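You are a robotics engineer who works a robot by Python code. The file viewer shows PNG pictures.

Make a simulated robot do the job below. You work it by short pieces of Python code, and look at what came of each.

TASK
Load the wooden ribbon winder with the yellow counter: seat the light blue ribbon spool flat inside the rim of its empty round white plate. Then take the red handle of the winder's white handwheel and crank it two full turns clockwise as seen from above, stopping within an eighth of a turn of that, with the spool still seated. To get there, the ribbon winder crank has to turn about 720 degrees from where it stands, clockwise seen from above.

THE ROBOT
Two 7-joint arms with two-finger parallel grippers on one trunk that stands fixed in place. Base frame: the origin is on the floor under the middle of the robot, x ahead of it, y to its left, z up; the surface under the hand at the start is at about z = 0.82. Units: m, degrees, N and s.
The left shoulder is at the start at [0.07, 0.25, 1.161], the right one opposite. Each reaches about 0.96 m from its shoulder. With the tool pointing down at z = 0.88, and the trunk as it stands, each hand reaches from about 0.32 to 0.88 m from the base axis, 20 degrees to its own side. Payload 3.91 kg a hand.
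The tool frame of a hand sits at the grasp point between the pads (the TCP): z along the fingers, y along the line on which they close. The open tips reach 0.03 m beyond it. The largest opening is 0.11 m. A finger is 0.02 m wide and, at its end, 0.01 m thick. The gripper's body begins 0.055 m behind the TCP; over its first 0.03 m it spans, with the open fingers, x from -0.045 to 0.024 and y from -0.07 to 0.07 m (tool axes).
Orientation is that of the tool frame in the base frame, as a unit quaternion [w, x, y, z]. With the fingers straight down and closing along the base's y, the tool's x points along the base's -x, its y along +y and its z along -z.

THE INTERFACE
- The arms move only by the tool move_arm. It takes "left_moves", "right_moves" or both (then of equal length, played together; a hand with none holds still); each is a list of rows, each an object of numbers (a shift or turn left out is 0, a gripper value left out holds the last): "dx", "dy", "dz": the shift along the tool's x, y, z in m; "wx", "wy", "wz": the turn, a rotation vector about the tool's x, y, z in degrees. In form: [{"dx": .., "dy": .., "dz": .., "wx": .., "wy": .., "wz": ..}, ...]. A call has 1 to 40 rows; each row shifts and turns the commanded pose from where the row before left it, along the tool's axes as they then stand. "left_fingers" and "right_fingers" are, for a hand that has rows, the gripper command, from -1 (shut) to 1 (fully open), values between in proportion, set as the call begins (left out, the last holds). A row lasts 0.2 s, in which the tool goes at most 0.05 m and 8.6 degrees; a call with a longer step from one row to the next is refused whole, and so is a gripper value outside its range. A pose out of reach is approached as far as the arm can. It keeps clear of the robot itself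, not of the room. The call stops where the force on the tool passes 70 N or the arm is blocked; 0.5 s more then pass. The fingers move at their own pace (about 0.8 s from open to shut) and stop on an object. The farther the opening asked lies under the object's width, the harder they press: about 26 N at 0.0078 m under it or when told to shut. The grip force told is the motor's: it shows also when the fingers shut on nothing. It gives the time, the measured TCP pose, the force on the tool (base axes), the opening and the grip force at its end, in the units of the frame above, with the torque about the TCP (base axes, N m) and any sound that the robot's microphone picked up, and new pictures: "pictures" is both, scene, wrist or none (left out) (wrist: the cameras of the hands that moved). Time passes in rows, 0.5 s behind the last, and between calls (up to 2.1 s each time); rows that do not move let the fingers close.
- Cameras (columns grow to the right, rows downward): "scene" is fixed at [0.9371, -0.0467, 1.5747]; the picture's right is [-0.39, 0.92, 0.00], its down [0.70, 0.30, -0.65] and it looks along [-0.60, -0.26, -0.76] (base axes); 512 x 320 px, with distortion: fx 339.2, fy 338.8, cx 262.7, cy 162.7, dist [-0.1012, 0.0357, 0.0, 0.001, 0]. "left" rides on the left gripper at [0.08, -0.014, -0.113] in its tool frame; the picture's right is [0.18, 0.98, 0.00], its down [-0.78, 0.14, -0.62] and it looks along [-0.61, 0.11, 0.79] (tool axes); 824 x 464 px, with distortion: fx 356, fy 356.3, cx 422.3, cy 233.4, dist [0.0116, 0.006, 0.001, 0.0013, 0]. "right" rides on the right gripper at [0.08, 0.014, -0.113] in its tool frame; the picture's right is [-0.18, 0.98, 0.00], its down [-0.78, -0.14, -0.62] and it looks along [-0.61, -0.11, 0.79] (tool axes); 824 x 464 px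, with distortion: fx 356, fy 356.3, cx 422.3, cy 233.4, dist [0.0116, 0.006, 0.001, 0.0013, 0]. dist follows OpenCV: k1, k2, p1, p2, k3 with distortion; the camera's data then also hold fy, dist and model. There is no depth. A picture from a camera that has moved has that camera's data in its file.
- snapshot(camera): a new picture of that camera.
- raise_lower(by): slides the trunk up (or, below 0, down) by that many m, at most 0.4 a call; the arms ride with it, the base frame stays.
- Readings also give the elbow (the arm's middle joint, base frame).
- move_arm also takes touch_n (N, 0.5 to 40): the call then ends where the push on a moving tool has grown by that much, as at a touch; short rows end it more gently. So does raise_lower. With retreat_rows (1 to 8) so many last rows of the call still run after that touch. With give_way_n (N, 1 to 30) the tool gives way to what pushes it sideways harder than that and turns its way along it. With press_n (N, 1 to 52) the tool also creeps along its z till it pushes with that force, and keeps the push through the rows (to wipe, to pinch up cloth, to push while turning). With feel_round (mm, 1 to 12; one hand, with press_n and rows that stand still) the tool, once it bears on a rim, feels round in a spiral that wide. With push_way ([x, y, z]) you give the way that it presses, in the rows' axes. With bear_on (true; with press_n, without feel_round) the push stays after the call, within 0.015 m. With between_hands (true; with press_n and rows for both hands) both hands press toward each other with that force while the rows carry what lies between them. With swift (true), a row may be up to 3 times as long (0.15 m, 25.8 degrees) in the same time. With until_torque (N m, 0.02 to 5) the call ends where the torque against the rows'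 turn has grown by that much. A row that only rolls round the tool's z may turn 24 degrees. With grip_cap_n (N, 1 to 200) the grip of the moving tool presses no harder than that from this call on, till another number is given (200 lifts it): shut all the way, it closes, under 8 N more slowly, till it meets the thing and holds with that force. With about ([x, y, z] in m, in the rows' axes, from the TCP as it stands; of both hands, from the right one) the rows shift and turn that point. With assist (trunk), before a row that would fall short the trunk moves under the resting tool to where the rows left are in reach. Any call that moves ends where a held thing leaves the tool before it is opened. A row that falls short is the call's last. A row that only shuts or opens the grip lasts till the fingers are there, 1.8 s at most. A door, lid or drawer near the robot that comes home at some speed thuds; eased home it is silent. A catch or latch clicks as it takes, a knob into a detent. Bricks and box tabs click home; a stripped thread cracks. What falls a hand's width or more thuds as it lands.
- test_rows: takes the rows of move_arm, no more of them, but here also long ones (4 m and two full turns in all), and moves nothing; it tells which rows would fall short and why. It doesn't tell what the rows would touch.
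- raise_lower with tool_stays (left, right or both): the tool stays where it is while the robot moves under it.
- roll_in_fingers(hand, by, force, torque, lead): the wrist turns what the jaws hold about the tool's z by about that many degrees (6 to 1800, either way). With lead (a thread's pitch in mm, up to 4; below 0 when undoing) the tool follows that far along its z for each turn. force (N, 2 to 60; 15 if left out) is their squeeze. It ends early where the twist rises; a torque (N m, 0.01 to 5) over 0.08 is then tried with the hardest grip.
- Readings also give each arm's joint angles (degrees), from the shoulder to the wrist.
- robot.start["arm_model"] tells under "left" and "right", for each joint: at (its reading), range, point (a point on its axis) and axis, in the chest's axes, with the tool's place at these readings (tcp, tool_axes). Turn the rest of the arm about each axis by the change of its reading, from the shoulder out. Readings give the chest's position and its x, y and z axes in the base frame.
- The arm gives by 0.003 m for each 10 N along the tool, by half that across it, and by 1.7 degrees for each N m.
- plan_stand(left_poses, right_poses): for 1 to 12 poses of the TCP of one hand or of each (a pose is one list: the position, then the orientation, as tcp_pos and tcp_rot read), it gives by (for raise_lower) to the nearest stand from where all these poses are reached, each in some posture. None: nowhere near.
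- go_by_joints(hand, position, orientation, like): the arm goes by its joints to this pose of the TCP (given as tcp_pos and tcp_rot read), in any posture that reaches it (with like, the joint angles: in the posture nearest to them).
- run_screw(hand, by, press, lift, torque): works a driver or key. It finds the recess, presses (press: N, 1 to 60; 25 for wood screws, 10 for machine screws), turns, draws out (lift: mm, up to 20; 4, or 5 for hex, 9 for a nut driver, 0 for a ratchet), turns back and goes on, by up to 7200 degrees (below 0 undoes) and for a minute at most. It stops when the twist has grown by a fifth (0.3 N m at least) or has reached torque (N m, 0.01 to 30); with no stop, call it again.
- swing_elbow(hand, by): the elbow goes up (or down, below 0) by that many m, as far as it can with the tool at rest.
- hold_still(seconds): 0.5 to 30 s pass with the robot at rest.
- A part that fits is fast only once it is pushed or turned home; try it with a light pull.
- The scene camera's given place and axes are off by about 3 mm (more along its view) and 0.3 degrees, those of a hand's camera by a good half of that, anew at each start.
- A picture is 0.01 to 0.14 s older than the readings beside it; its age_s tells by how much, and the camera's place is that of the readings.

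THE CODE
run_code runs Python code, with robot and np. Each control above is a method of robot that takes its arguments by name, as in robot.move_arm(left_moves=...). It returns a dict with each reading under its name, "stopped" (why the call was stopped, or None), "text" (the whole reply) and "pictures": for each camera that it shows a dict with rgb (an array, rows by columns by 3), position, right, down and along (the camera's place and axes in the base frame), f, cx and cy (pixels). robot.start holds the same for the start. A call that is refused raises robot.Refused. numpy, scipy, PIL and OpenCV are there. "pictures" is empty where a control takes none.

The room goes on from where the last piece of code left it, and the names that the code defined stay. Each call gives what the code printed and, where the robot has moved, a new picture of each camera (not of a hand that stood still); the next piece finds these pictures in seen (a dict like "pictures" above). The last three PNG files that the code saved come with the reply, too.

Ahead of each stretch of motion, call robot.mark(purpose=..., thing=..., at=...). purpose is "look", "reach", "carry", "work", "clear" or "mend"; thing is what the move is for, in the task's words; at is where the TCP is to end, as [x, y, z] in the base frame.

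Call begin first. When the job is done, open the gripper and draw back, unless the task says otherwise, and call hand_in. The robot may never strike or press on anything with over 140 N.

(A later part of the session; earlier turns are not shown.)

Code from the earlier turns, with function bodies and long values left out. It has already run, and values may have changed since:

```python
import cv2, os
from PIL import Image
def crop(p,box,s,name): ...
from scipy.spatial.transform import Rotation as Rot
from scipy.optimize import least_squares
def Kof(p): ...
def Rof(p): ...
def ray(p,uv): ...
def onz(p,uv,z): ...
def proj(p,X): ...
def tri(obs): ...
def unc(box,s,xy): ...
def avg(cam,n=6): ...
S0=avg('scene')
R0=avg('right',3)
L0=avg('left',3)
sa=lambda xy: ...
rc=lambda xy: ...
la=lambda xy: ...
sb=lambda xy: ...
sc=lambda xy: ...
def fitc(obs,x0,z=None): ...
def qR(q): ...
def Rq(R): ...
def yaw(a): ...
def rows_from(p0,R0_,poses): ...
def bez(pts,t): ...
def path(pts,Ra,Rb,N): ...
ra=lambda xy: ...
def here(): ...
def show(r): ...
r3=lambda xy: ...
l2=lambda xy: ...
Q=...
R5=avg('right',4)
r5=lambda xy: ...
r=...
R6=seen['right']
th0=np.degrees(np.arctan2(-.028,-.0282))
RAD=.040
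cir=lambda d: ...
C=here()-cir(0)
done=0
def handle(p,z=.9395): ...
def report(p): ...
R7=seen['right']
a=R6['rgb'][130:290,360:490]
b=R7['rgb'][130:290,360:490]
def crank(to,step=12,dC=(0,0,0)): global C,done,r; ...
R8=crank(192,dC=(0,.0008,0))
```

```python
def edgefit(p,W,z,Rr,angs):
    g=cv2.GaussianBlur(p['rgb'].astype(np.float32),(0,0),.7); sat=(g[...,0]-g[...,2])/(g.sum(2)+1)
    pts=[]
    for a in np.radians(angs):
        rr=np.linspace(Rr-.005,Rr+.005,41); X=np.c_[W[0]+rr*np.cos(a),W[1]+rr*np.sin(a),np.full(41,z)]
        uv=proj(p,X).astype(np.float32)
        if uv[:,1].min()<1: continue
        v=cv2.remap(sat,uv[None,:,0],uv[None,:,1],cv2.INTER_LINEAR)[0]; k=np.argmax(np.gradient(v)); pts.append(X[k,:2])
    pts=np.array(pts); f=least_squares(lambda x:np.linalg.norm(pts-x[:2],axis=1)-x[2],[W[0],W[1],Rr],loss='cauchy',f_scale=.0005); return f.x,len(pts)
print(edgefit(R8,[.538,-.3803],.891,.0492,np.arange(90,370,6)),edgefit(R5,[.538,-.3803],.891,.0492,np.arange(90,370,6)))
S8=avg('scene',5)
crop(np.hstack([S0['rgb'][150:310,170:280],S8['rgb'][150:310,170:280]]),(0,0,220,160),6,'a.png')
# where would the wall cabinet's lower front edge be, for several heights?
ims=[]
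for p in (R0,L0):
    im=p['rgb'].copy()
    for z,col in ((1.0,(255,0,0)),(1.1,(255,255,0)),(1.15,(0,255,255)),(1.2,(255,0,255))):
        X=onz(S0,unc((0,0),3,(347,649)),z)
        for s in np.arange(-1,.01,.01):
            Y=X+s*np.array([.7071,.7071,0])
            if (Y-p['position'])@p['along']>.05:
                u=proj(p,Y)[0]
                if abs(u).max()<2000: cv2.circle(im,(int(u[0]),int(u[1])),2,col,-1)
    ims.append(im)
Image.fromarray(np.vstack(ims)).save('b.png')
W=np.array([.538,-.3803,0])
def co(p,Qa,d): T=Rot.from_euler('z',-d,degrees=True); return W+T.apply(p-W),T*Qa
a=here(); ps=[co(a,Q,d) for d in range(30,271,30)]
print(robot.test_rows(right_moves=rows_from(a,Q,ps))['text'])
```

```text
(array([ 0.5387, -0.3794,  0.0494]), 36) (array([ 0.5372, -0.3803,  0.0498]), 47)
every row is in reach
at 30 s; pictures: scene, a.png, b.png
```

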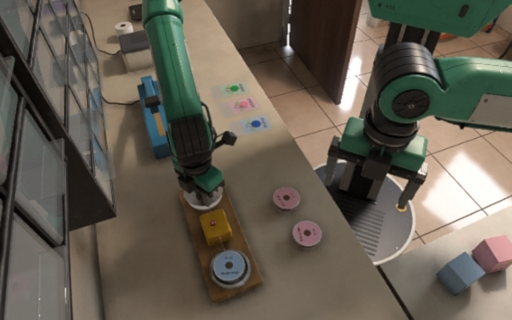

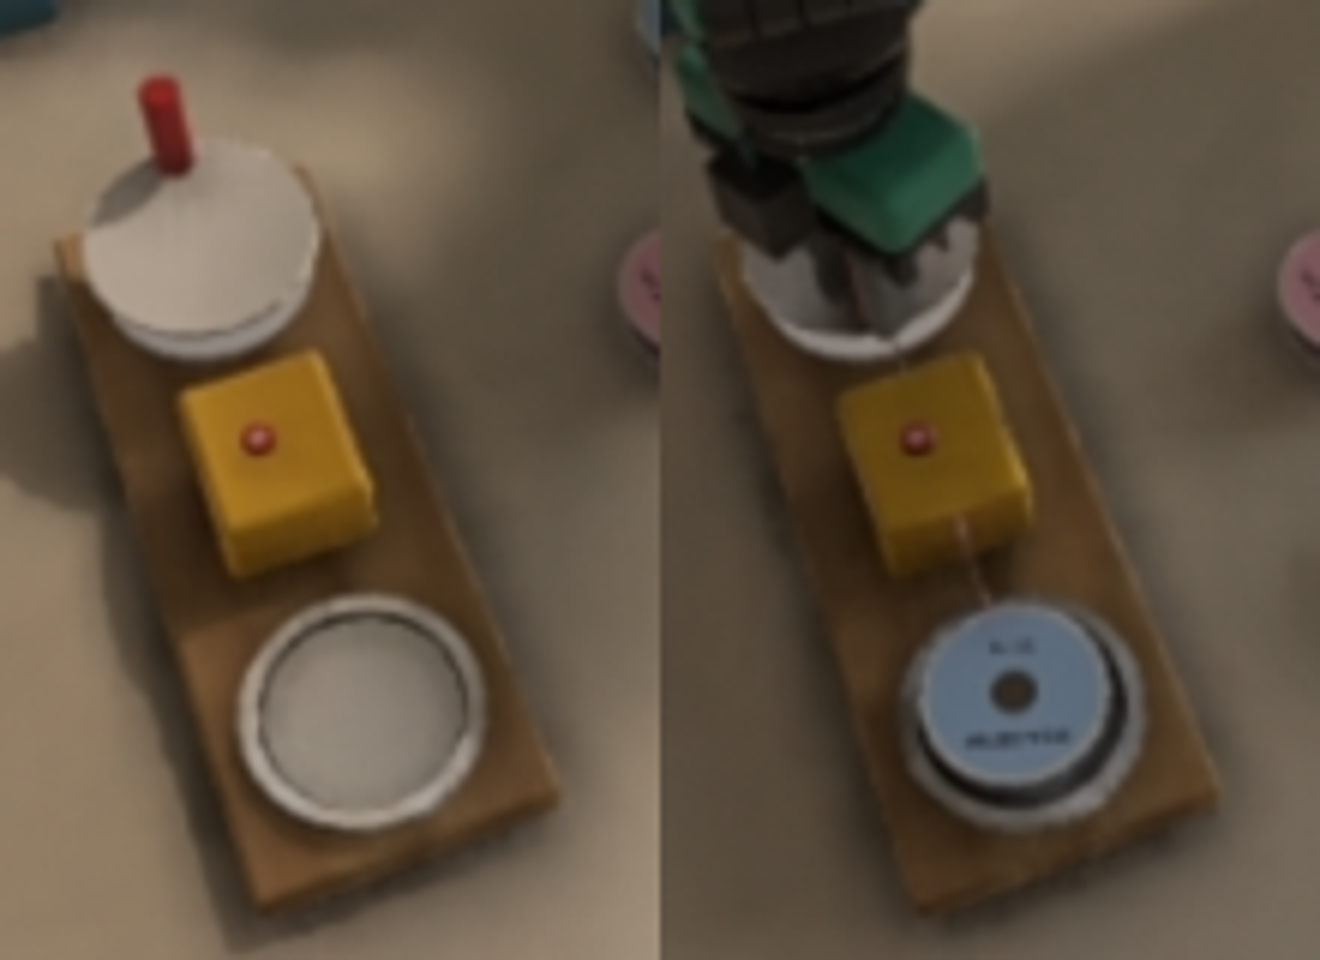

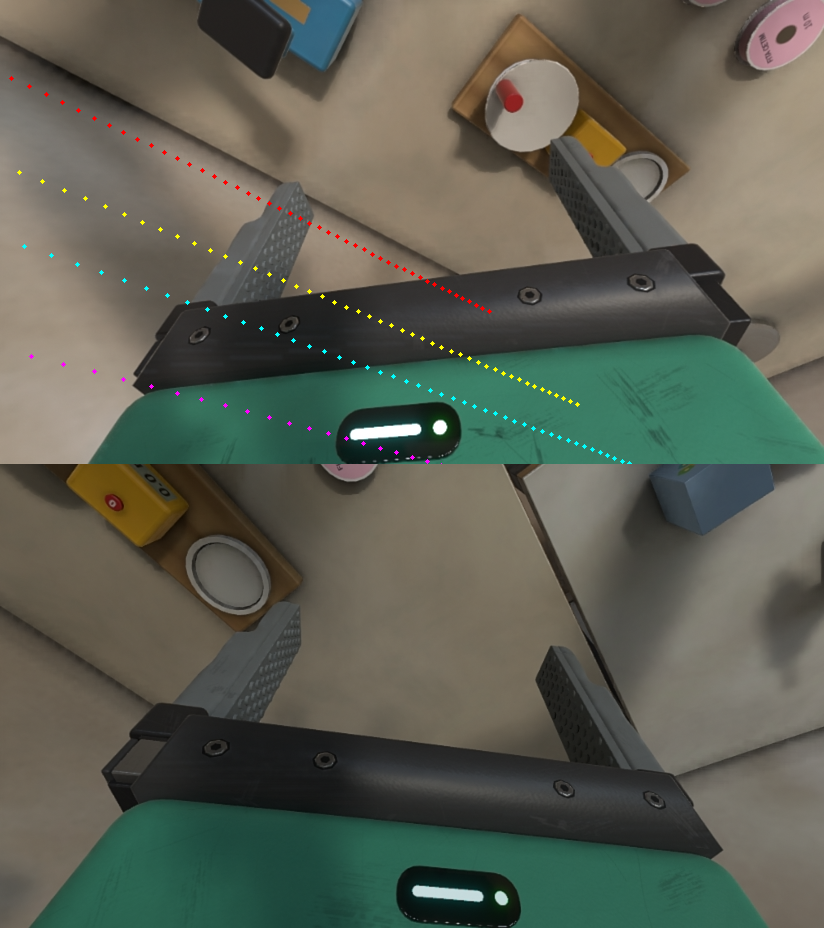

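```python
for s_,r_ in (((477,293),(291,30)),((437,298),(270,77))): print('sealer knob',tri([(S0,unc((0,0),3,s_)),(R0,r_)]))
cmd=C+cir(done); base=here(); Qb=Q; d0=180; done=180
def stroke(to):
    global r,done,cmd,Q
    N=int(np.ceil((to-done)/8.4)); ps=[co(base,Qb,d-d0) for d in np.linspace(done,to,N+1)[1:]]
    robot.mark(purpose='work',thing='red handle of the handwheel',at=ps[-1][0].tolist())
    r=robot.move_arm(right_moves=rows_from(cmd,Q,ps)); show(r); print('off',here()-ps[-1][0],(qR(r['right_tcp_rot'])*ps[-1][1].inv()).as_rotvec(degrees=True))
    if r['stopped'] is None: done=to; cmd,Q=ps[-1]
    p=avg('right',2); report(p); return p
R9=stroke(255)
```

```text
sealer knob (array([ 0.4101, -0.5622,  1.0275]), [0.0019, 0.0019])
sealer knob (array([ 0.4329, -0.586 ,  1.0313]), [0.0025, 0.0025])
{'stopped': None, 'clock': 32.1, 'right_tcp_pos': [0.5736, -0.4076, 0.9273], 'right_tcp_rot': [-0.001, 0.708, 0.706, 0.002], 'right_force': [2.2, 1.8, 1.1], 'right_ft_torque': [0.01, -0.05, -0.09], 'right_gripper_width': 0.0178, 'right_gripper_force': 10.1, 'right_joint angles': [64.4, 56.1, -95.1, 85.6, -103.5, 62.6, -56.4], "right joints allow a turn about the tool's z of": [230.0, -110.0]}
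["right joints allow a turn about the tool's z of: [230.0, -110.0]"]
off [ 0.0006 -0.     -0.0005] [ 0.2431 -0.081  -0.1621]
handle [ 0.5713 -0.4131] in tool [-0.0055 -0.0023] radius 0.046737328781935296 cw deg 269.2861710112651
at 32 s; pictures: scene, right
```

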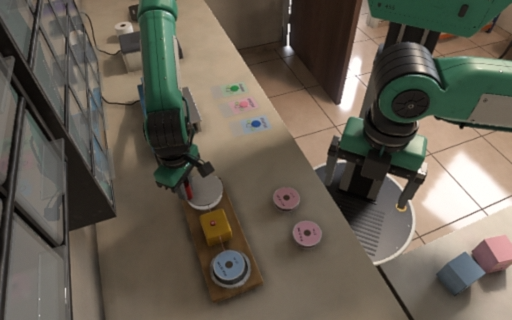

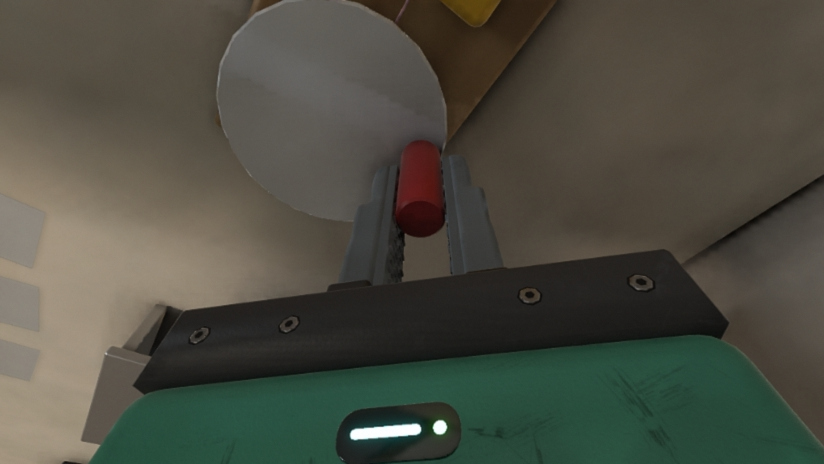

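```python
def handle(p,z=.9395):
    im=p['rgb'].astype(float); m=((im[...,0]>1.7*im[...,1])&(im[...,0]>1.7*im[...,2])&(im[...,0]>14)).astype(np.uint8)
    m[:, :385]=0;m[:,465:]=0;m[:120]=0;m[270:]=0
    c=max(cv2.findContours(m,cv2.RETR_EXTERNAL,cv2.CHAIN_APPROX_NONE)[0],key=len)[:,0]
    c=c[c[:,1]>c[:,1].max()-14]
    X=np.array([onz(p,uv,z)[:2] for uv in c.astype(float)]); u=p['position'][:2]-X.mean(0)
    return least_squares(lambda x:np.linalg.norm(X-x,axis=1)-.0088,X.mean(0)+.006*u/np.linalg.norm(u)).x
report(R9)
R10=stroke(440)
```

```text
handle [ 0.5732 -0.3987] in tool [ 0.0089 -0.0004] radius 0.03975292553502015 cw deg 252.35863784193265
{'stopped': None, 'clock': 37.2, 'right_tcp_pos': [0.506, -0.3504, 0.9276], 'right_tcp_rot': [-0.002, -0.677, 0.736, -0.001], 'right_force': [1.3, 0.6, 1.1], 'right_ft_torque': [-0.11, -0.26, 0.02], 'right_gripper_width': 0.0178, 'right_gripper_force': 10.7, 'right_joint angles': [51.3, 58.2, -82.2, 100.3, -115.8, 69.3, 140.5], "right joints allow a turn about the tool's z of": [30.0, -320.0]}
["right joints allow a turn about the tool's z of: [30.0, -320.0]"]
off [ 0.0004 -0.0003 -0.0002] [-0.2393  0.0916  0.218 ]
handle [ 0.5048 -0.3596] in tool [0.0093 0.0004] radius 0.03912570384979006 cw deg 76.68722926802127
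at 37 s; pictures: scene, right
```

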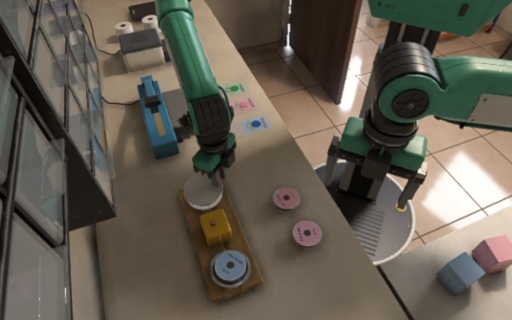

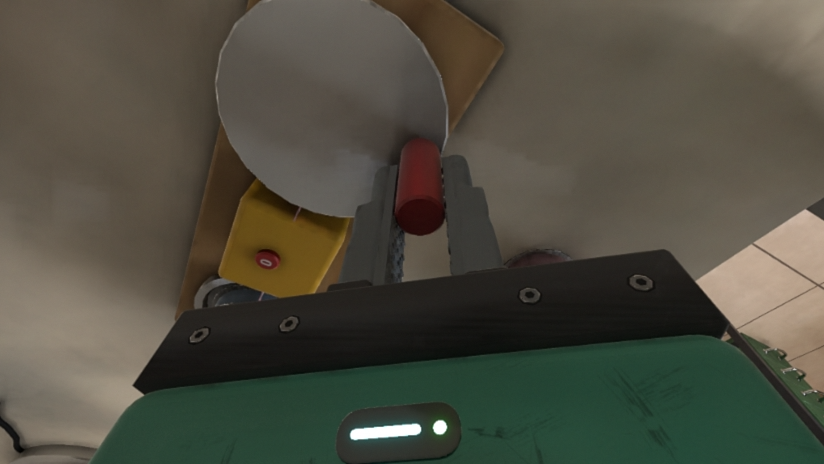

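```python
g=np.array([.5049,-.3581,.928])
robot.mark(purpose='work',thing='red handle of the handwheel',at=g.tolist())
rows=rows_from(cmd,Q,[(g,Q)])+[dict(wz=-290/15)]*15
t=robot.test_rows(right_moves=rows)['text'];print(t)
if 'every row' in t:
    r=robot.move_arm(right_moves=[{}],right_fingers=-0.35); show(r)
    if r['right_gripper_width']>.03:
        r=robot.move_arm(right_moves=rows); show(r)
        cmd=g; Q=Q*Rot.from_euler('z',-290,degrees=True)
        R11=avg('right',2); report(R11); print((qR(r['right_tcp_rot'])*Q.inv()).as_rotvec(degrees=True))
```

```text
every row is in reach
{'stopped': None, 'clock': 37.7, 'right_tcp_pos': [0.5055, -0.3494, 0.9276], 'right_tcp_rot': [-0.002, -0.677, 0.736, 0.0], 'right_force': [-0.9, -0.3, -0.5], 'right_mean force': [0.29, -0.36, 0.31], 'right_ft_torque': [-0.02, 0.01, -0.02], 'right_gripper_width': 0.036, 'right_gripper_force': 0.1, 'right_joint angles': [51.2, 58.1, -82.2, 100.3, -115.8, 69.3, 140.5], "right joints allow a turn about the tool's z of": [30.0, -320.0]}
["right joints allow a turn about the tool's z of: [30.0, -320.0]"]
{'stopped': None, 'clock': 41.3, 'right_tcp_pos': [0.5052, -0.3574, 0.9291], 'right_tcp_rot': [0.003, -0.132, 0.991, 0.002], 'right_force': [0.0, 0.3, -0.5], 'right_ft_torque': [0.06, 0.0, 0.01], 'right_gripper_width': 0.036, 'right_gripper_force': 0.0, 'right_joint angles': [72.2, 58.1, -110.2, 100.6, -108.5, 57.4, -145.6], "right joints allow a turn about the tool's z of": [320.0, -30.0]}
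["right joints allow a turn about the tool's z of: [320.0, -30.0]"]
handle [ 0.5044 -0.358 ] in tool [ 0.001  -0.0004] radius 0.04037132736552129 cw deg 78.34229173059566
[ 0.2722 -0.311   0.1741]
at 41 s; pictures: scene, right
```

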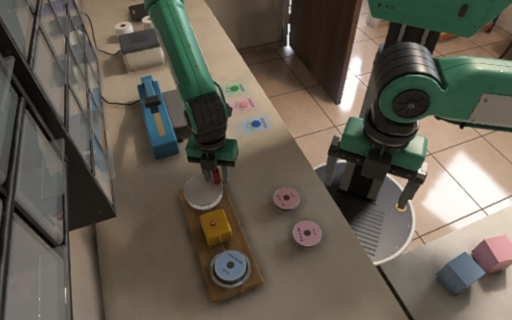

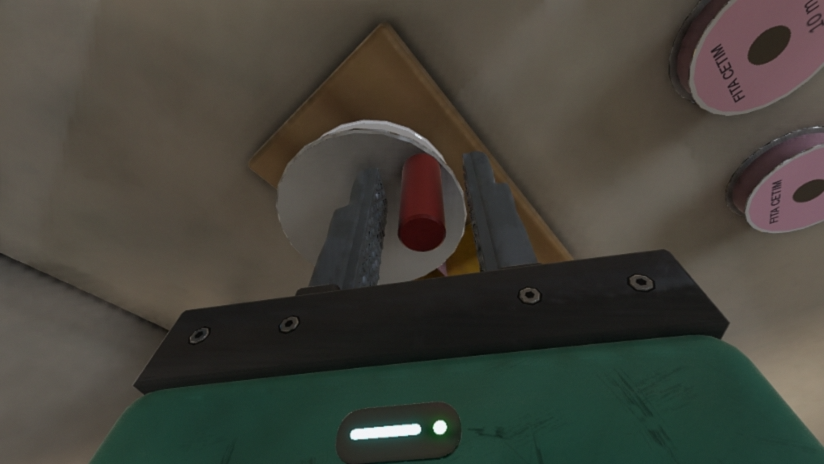

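```python
base=g.copy();Qb=Q;d0=done=438
ps=[co(base,Qb,d-d0) for d in np.linspace(438,721,35)[1:]]
t=robot.test_rows(right_moves=rows_from(cmd,Q,ps))['text'];print(t)
if 'every row' in t:
    robot.mark(purpose='work',thing='red handle of the handwheel',at=ps[-1][0].tolist())
    r=robot.move_arm(right_moves=[{}],right_fingers=-1,grip_cap_n=12); show(r)
    if .015<r['right_gripper_width']<.02:
        R12=stroke(721)
```

```text
every row is in reach
{'stopped': None, 'clock': 42.7, 'right_tcp_pos': [0.5046, -0.3565, 0.9283], 'right_tcp_rot': [0.001, -0.132, 0.991, 0.0], 'right_force': [-1.3, 0.4, 0.4], 'right_mean force': [-0.59, 0.05, 0.22], 'right_ft_torque': [-0.07, -0.07, -0.04], 'right_gripper_width': 0.0177, 'right_gripper_force': 10.7, 'right_joint angles': [72.2, 58.0, -110.2, 100.5, -108.6, 57.5, -145.4], "right joints allow a turn about the tool's z of": [320.0, -30.0]}
["right joints allow a turn about the tool's z of: [320.0, -30.0]"]
{'stopped': None, 'clock': 50.2, 'right_tcp_pos': [0.5092, -0.4102, 0.9282], 'right_tcp_rot': [0.001, 0.716, -0.698, 0.002], 'right_force': [-4.2, -7.3, 1.9], 'right_ft_torque': [0.08, -0.12, -0.11], 'right_gripper_width': 0.0176, 'right_gripper_force': 13.5, 'right_joint angles': [54.3, 62.9, -86.0, 97.1, -111.3, 65.0, 127.0], "right joints allow a turn about the tool's z of": [50.0, -300.0]}
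["right joints allow a turn about the tool's z of: [50.0, -300.0]"]
off [ 0.0003 -0.0026  0.0002] [-0.2417 -0.0853 -0.5413]
handle [ 0.5083 -0.4099] in tool [-0.0004  0.0009] radius 0.04192482296743352 cw deg 359.93472793925935
at 50 s; pictures: scene, right
```

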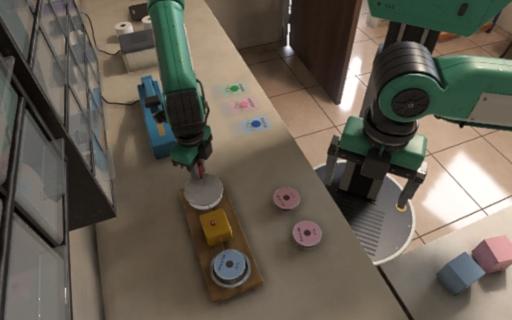

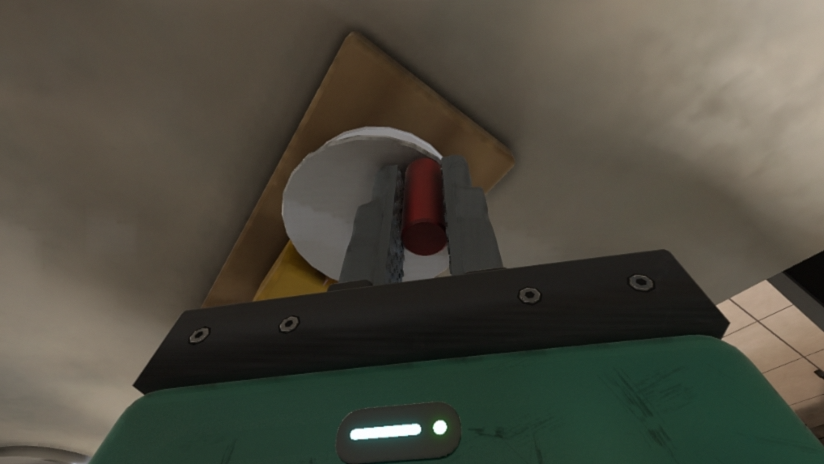

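```python
e=cmd+[-.06,.05,.14]
robot.mark(purpose='clear',thing='red handle of the handwheel',at=e.tolist())
rows=rows_from(cmd,Q,path([cmd,cmd+[0,0,.08],cmd+[0,0,.12],e],Q,Q,8))
t=robot.test_rows(right_moves=rows)['text'];print(t)
r=robot.move_arm(right_moves=[{}],right_fingers=0.0); show(r)
if 'every row' in t and r['right_gripper_width']>.04:
    r=robot.move_arm(right_moves=rows,right_fingers=1.0); show(r)
S9=avg('scene',6);L9=avg('left',3)
crop(np.hstack([S0['rgb'][130:310,170:330],S9['rgb'][130:310,170:330]]),(0,0,320,180),5,'a.png')
crop(L9,(40,0,340,200),4,'b.png')
```

```text
every row is in reach
{'stopped': None, 'clock': 52.3, 'right_tcp_pos': [0.509, -0.4099, 0.928], 'right_tcp_rot': [-0.002, 0.72, -0.693, 0.001], 'right_force': [-0.4, 1.0, -0.2], 'right_mean force': [0.25, 0.25, 0.03], 'right_ft_torque': [-0.04, 0.0, 0.0], 'right_gripper_width': 0.0548, 'right_gripper_force': 0.0, 'right_joint angles': [54.0, 63.2, -85.9, 97.3, -111.2, 64.3, 126.1], "right joints allow a turn about the tool's z of": [50.0, -300.0]}
["right joints allow a turn about the tool's z of: [50.0, -300.0]"]
{'stopped': None, 'clock': 54.4, 'right_tcp_pos': [0.4516, -0.3554, 1.0686], 'right_tcp_rot': [-0.002, 0.72, -0.693, 0.0], 'right_force': [-0.7, 0.7, 0.6], 'right_ft_torque': [0.02, 0.01, 0.04], 'right_gripper_width': 0.1099, 'right_gripper_force': 0.2, 'right_joint angles': [63.1, 71.4, -82.4, 121.1, -107.0, 78.8, 138.6], "right joints allow a turn about the tool's z of": [30.0, -310.0]}
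["right joints allow a turn about the tool's z of: [30.0, -310.0]"]
at 54 s; pictures: scene, right, a.png, b.png
```

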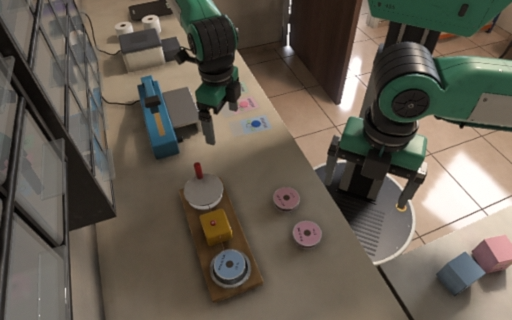

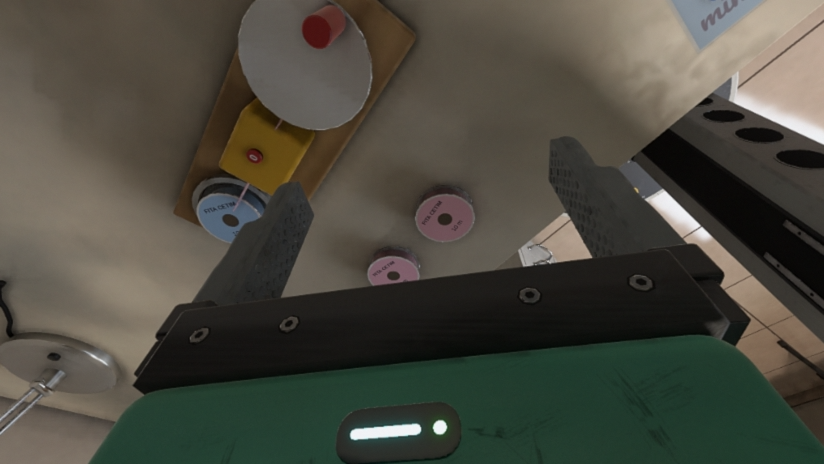

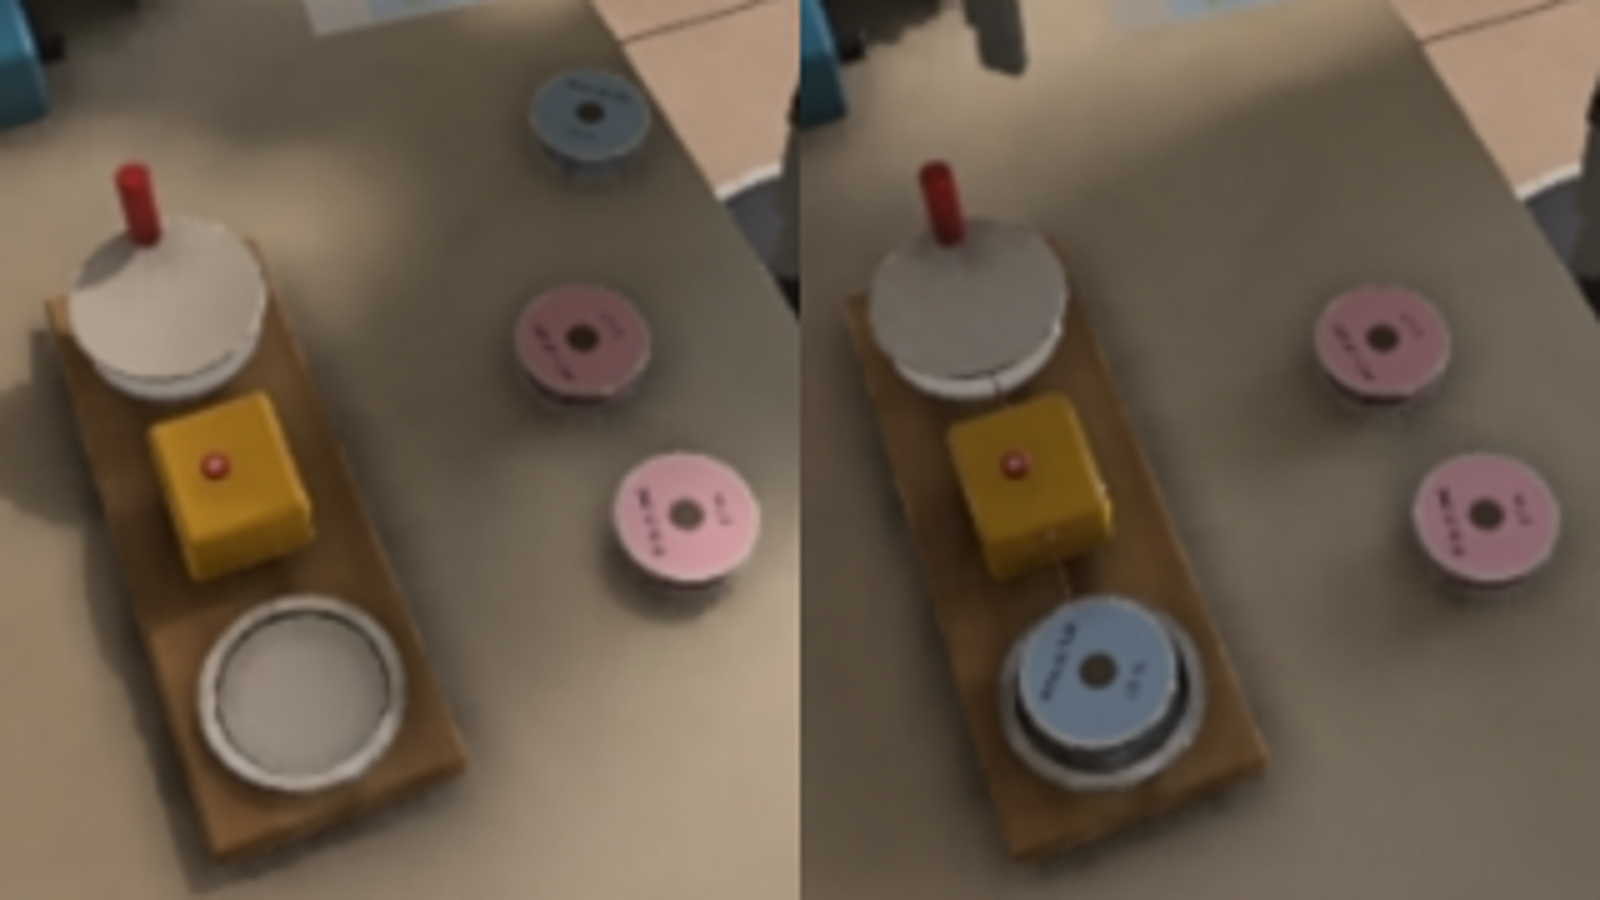

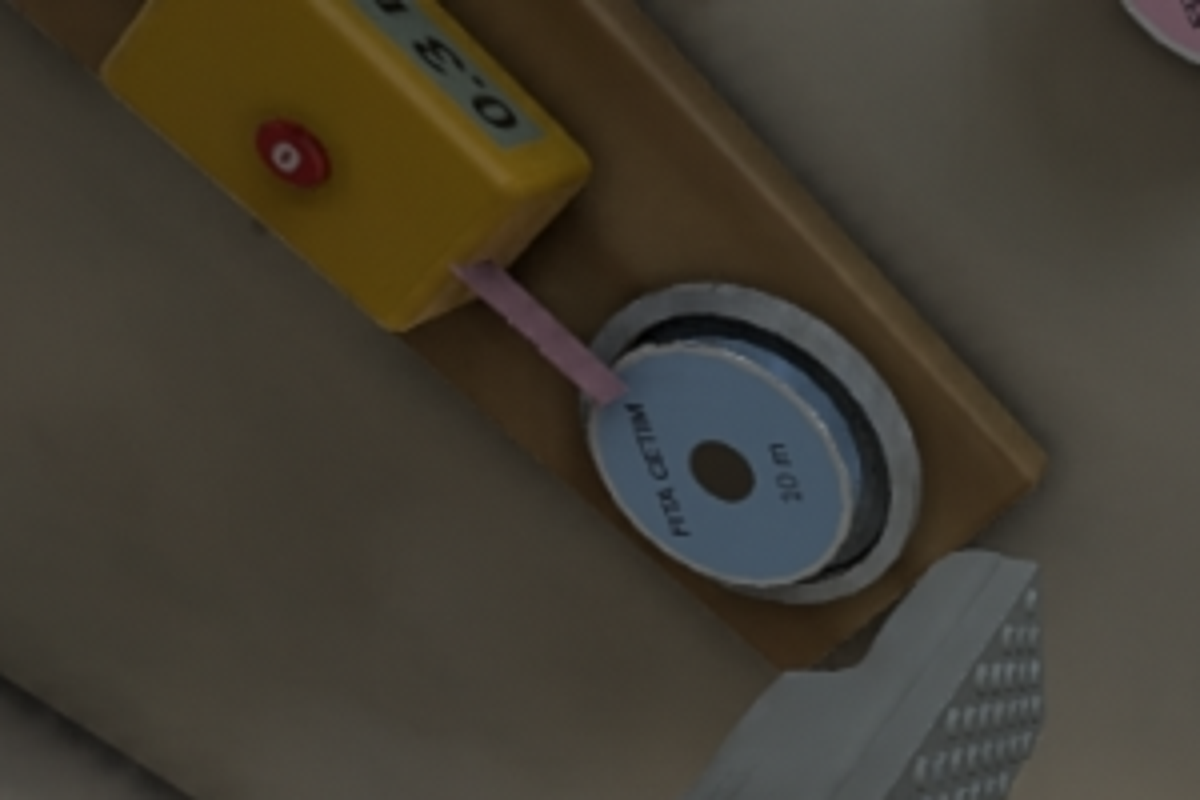

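Request:
hand_in()

```text
Handed in.
```

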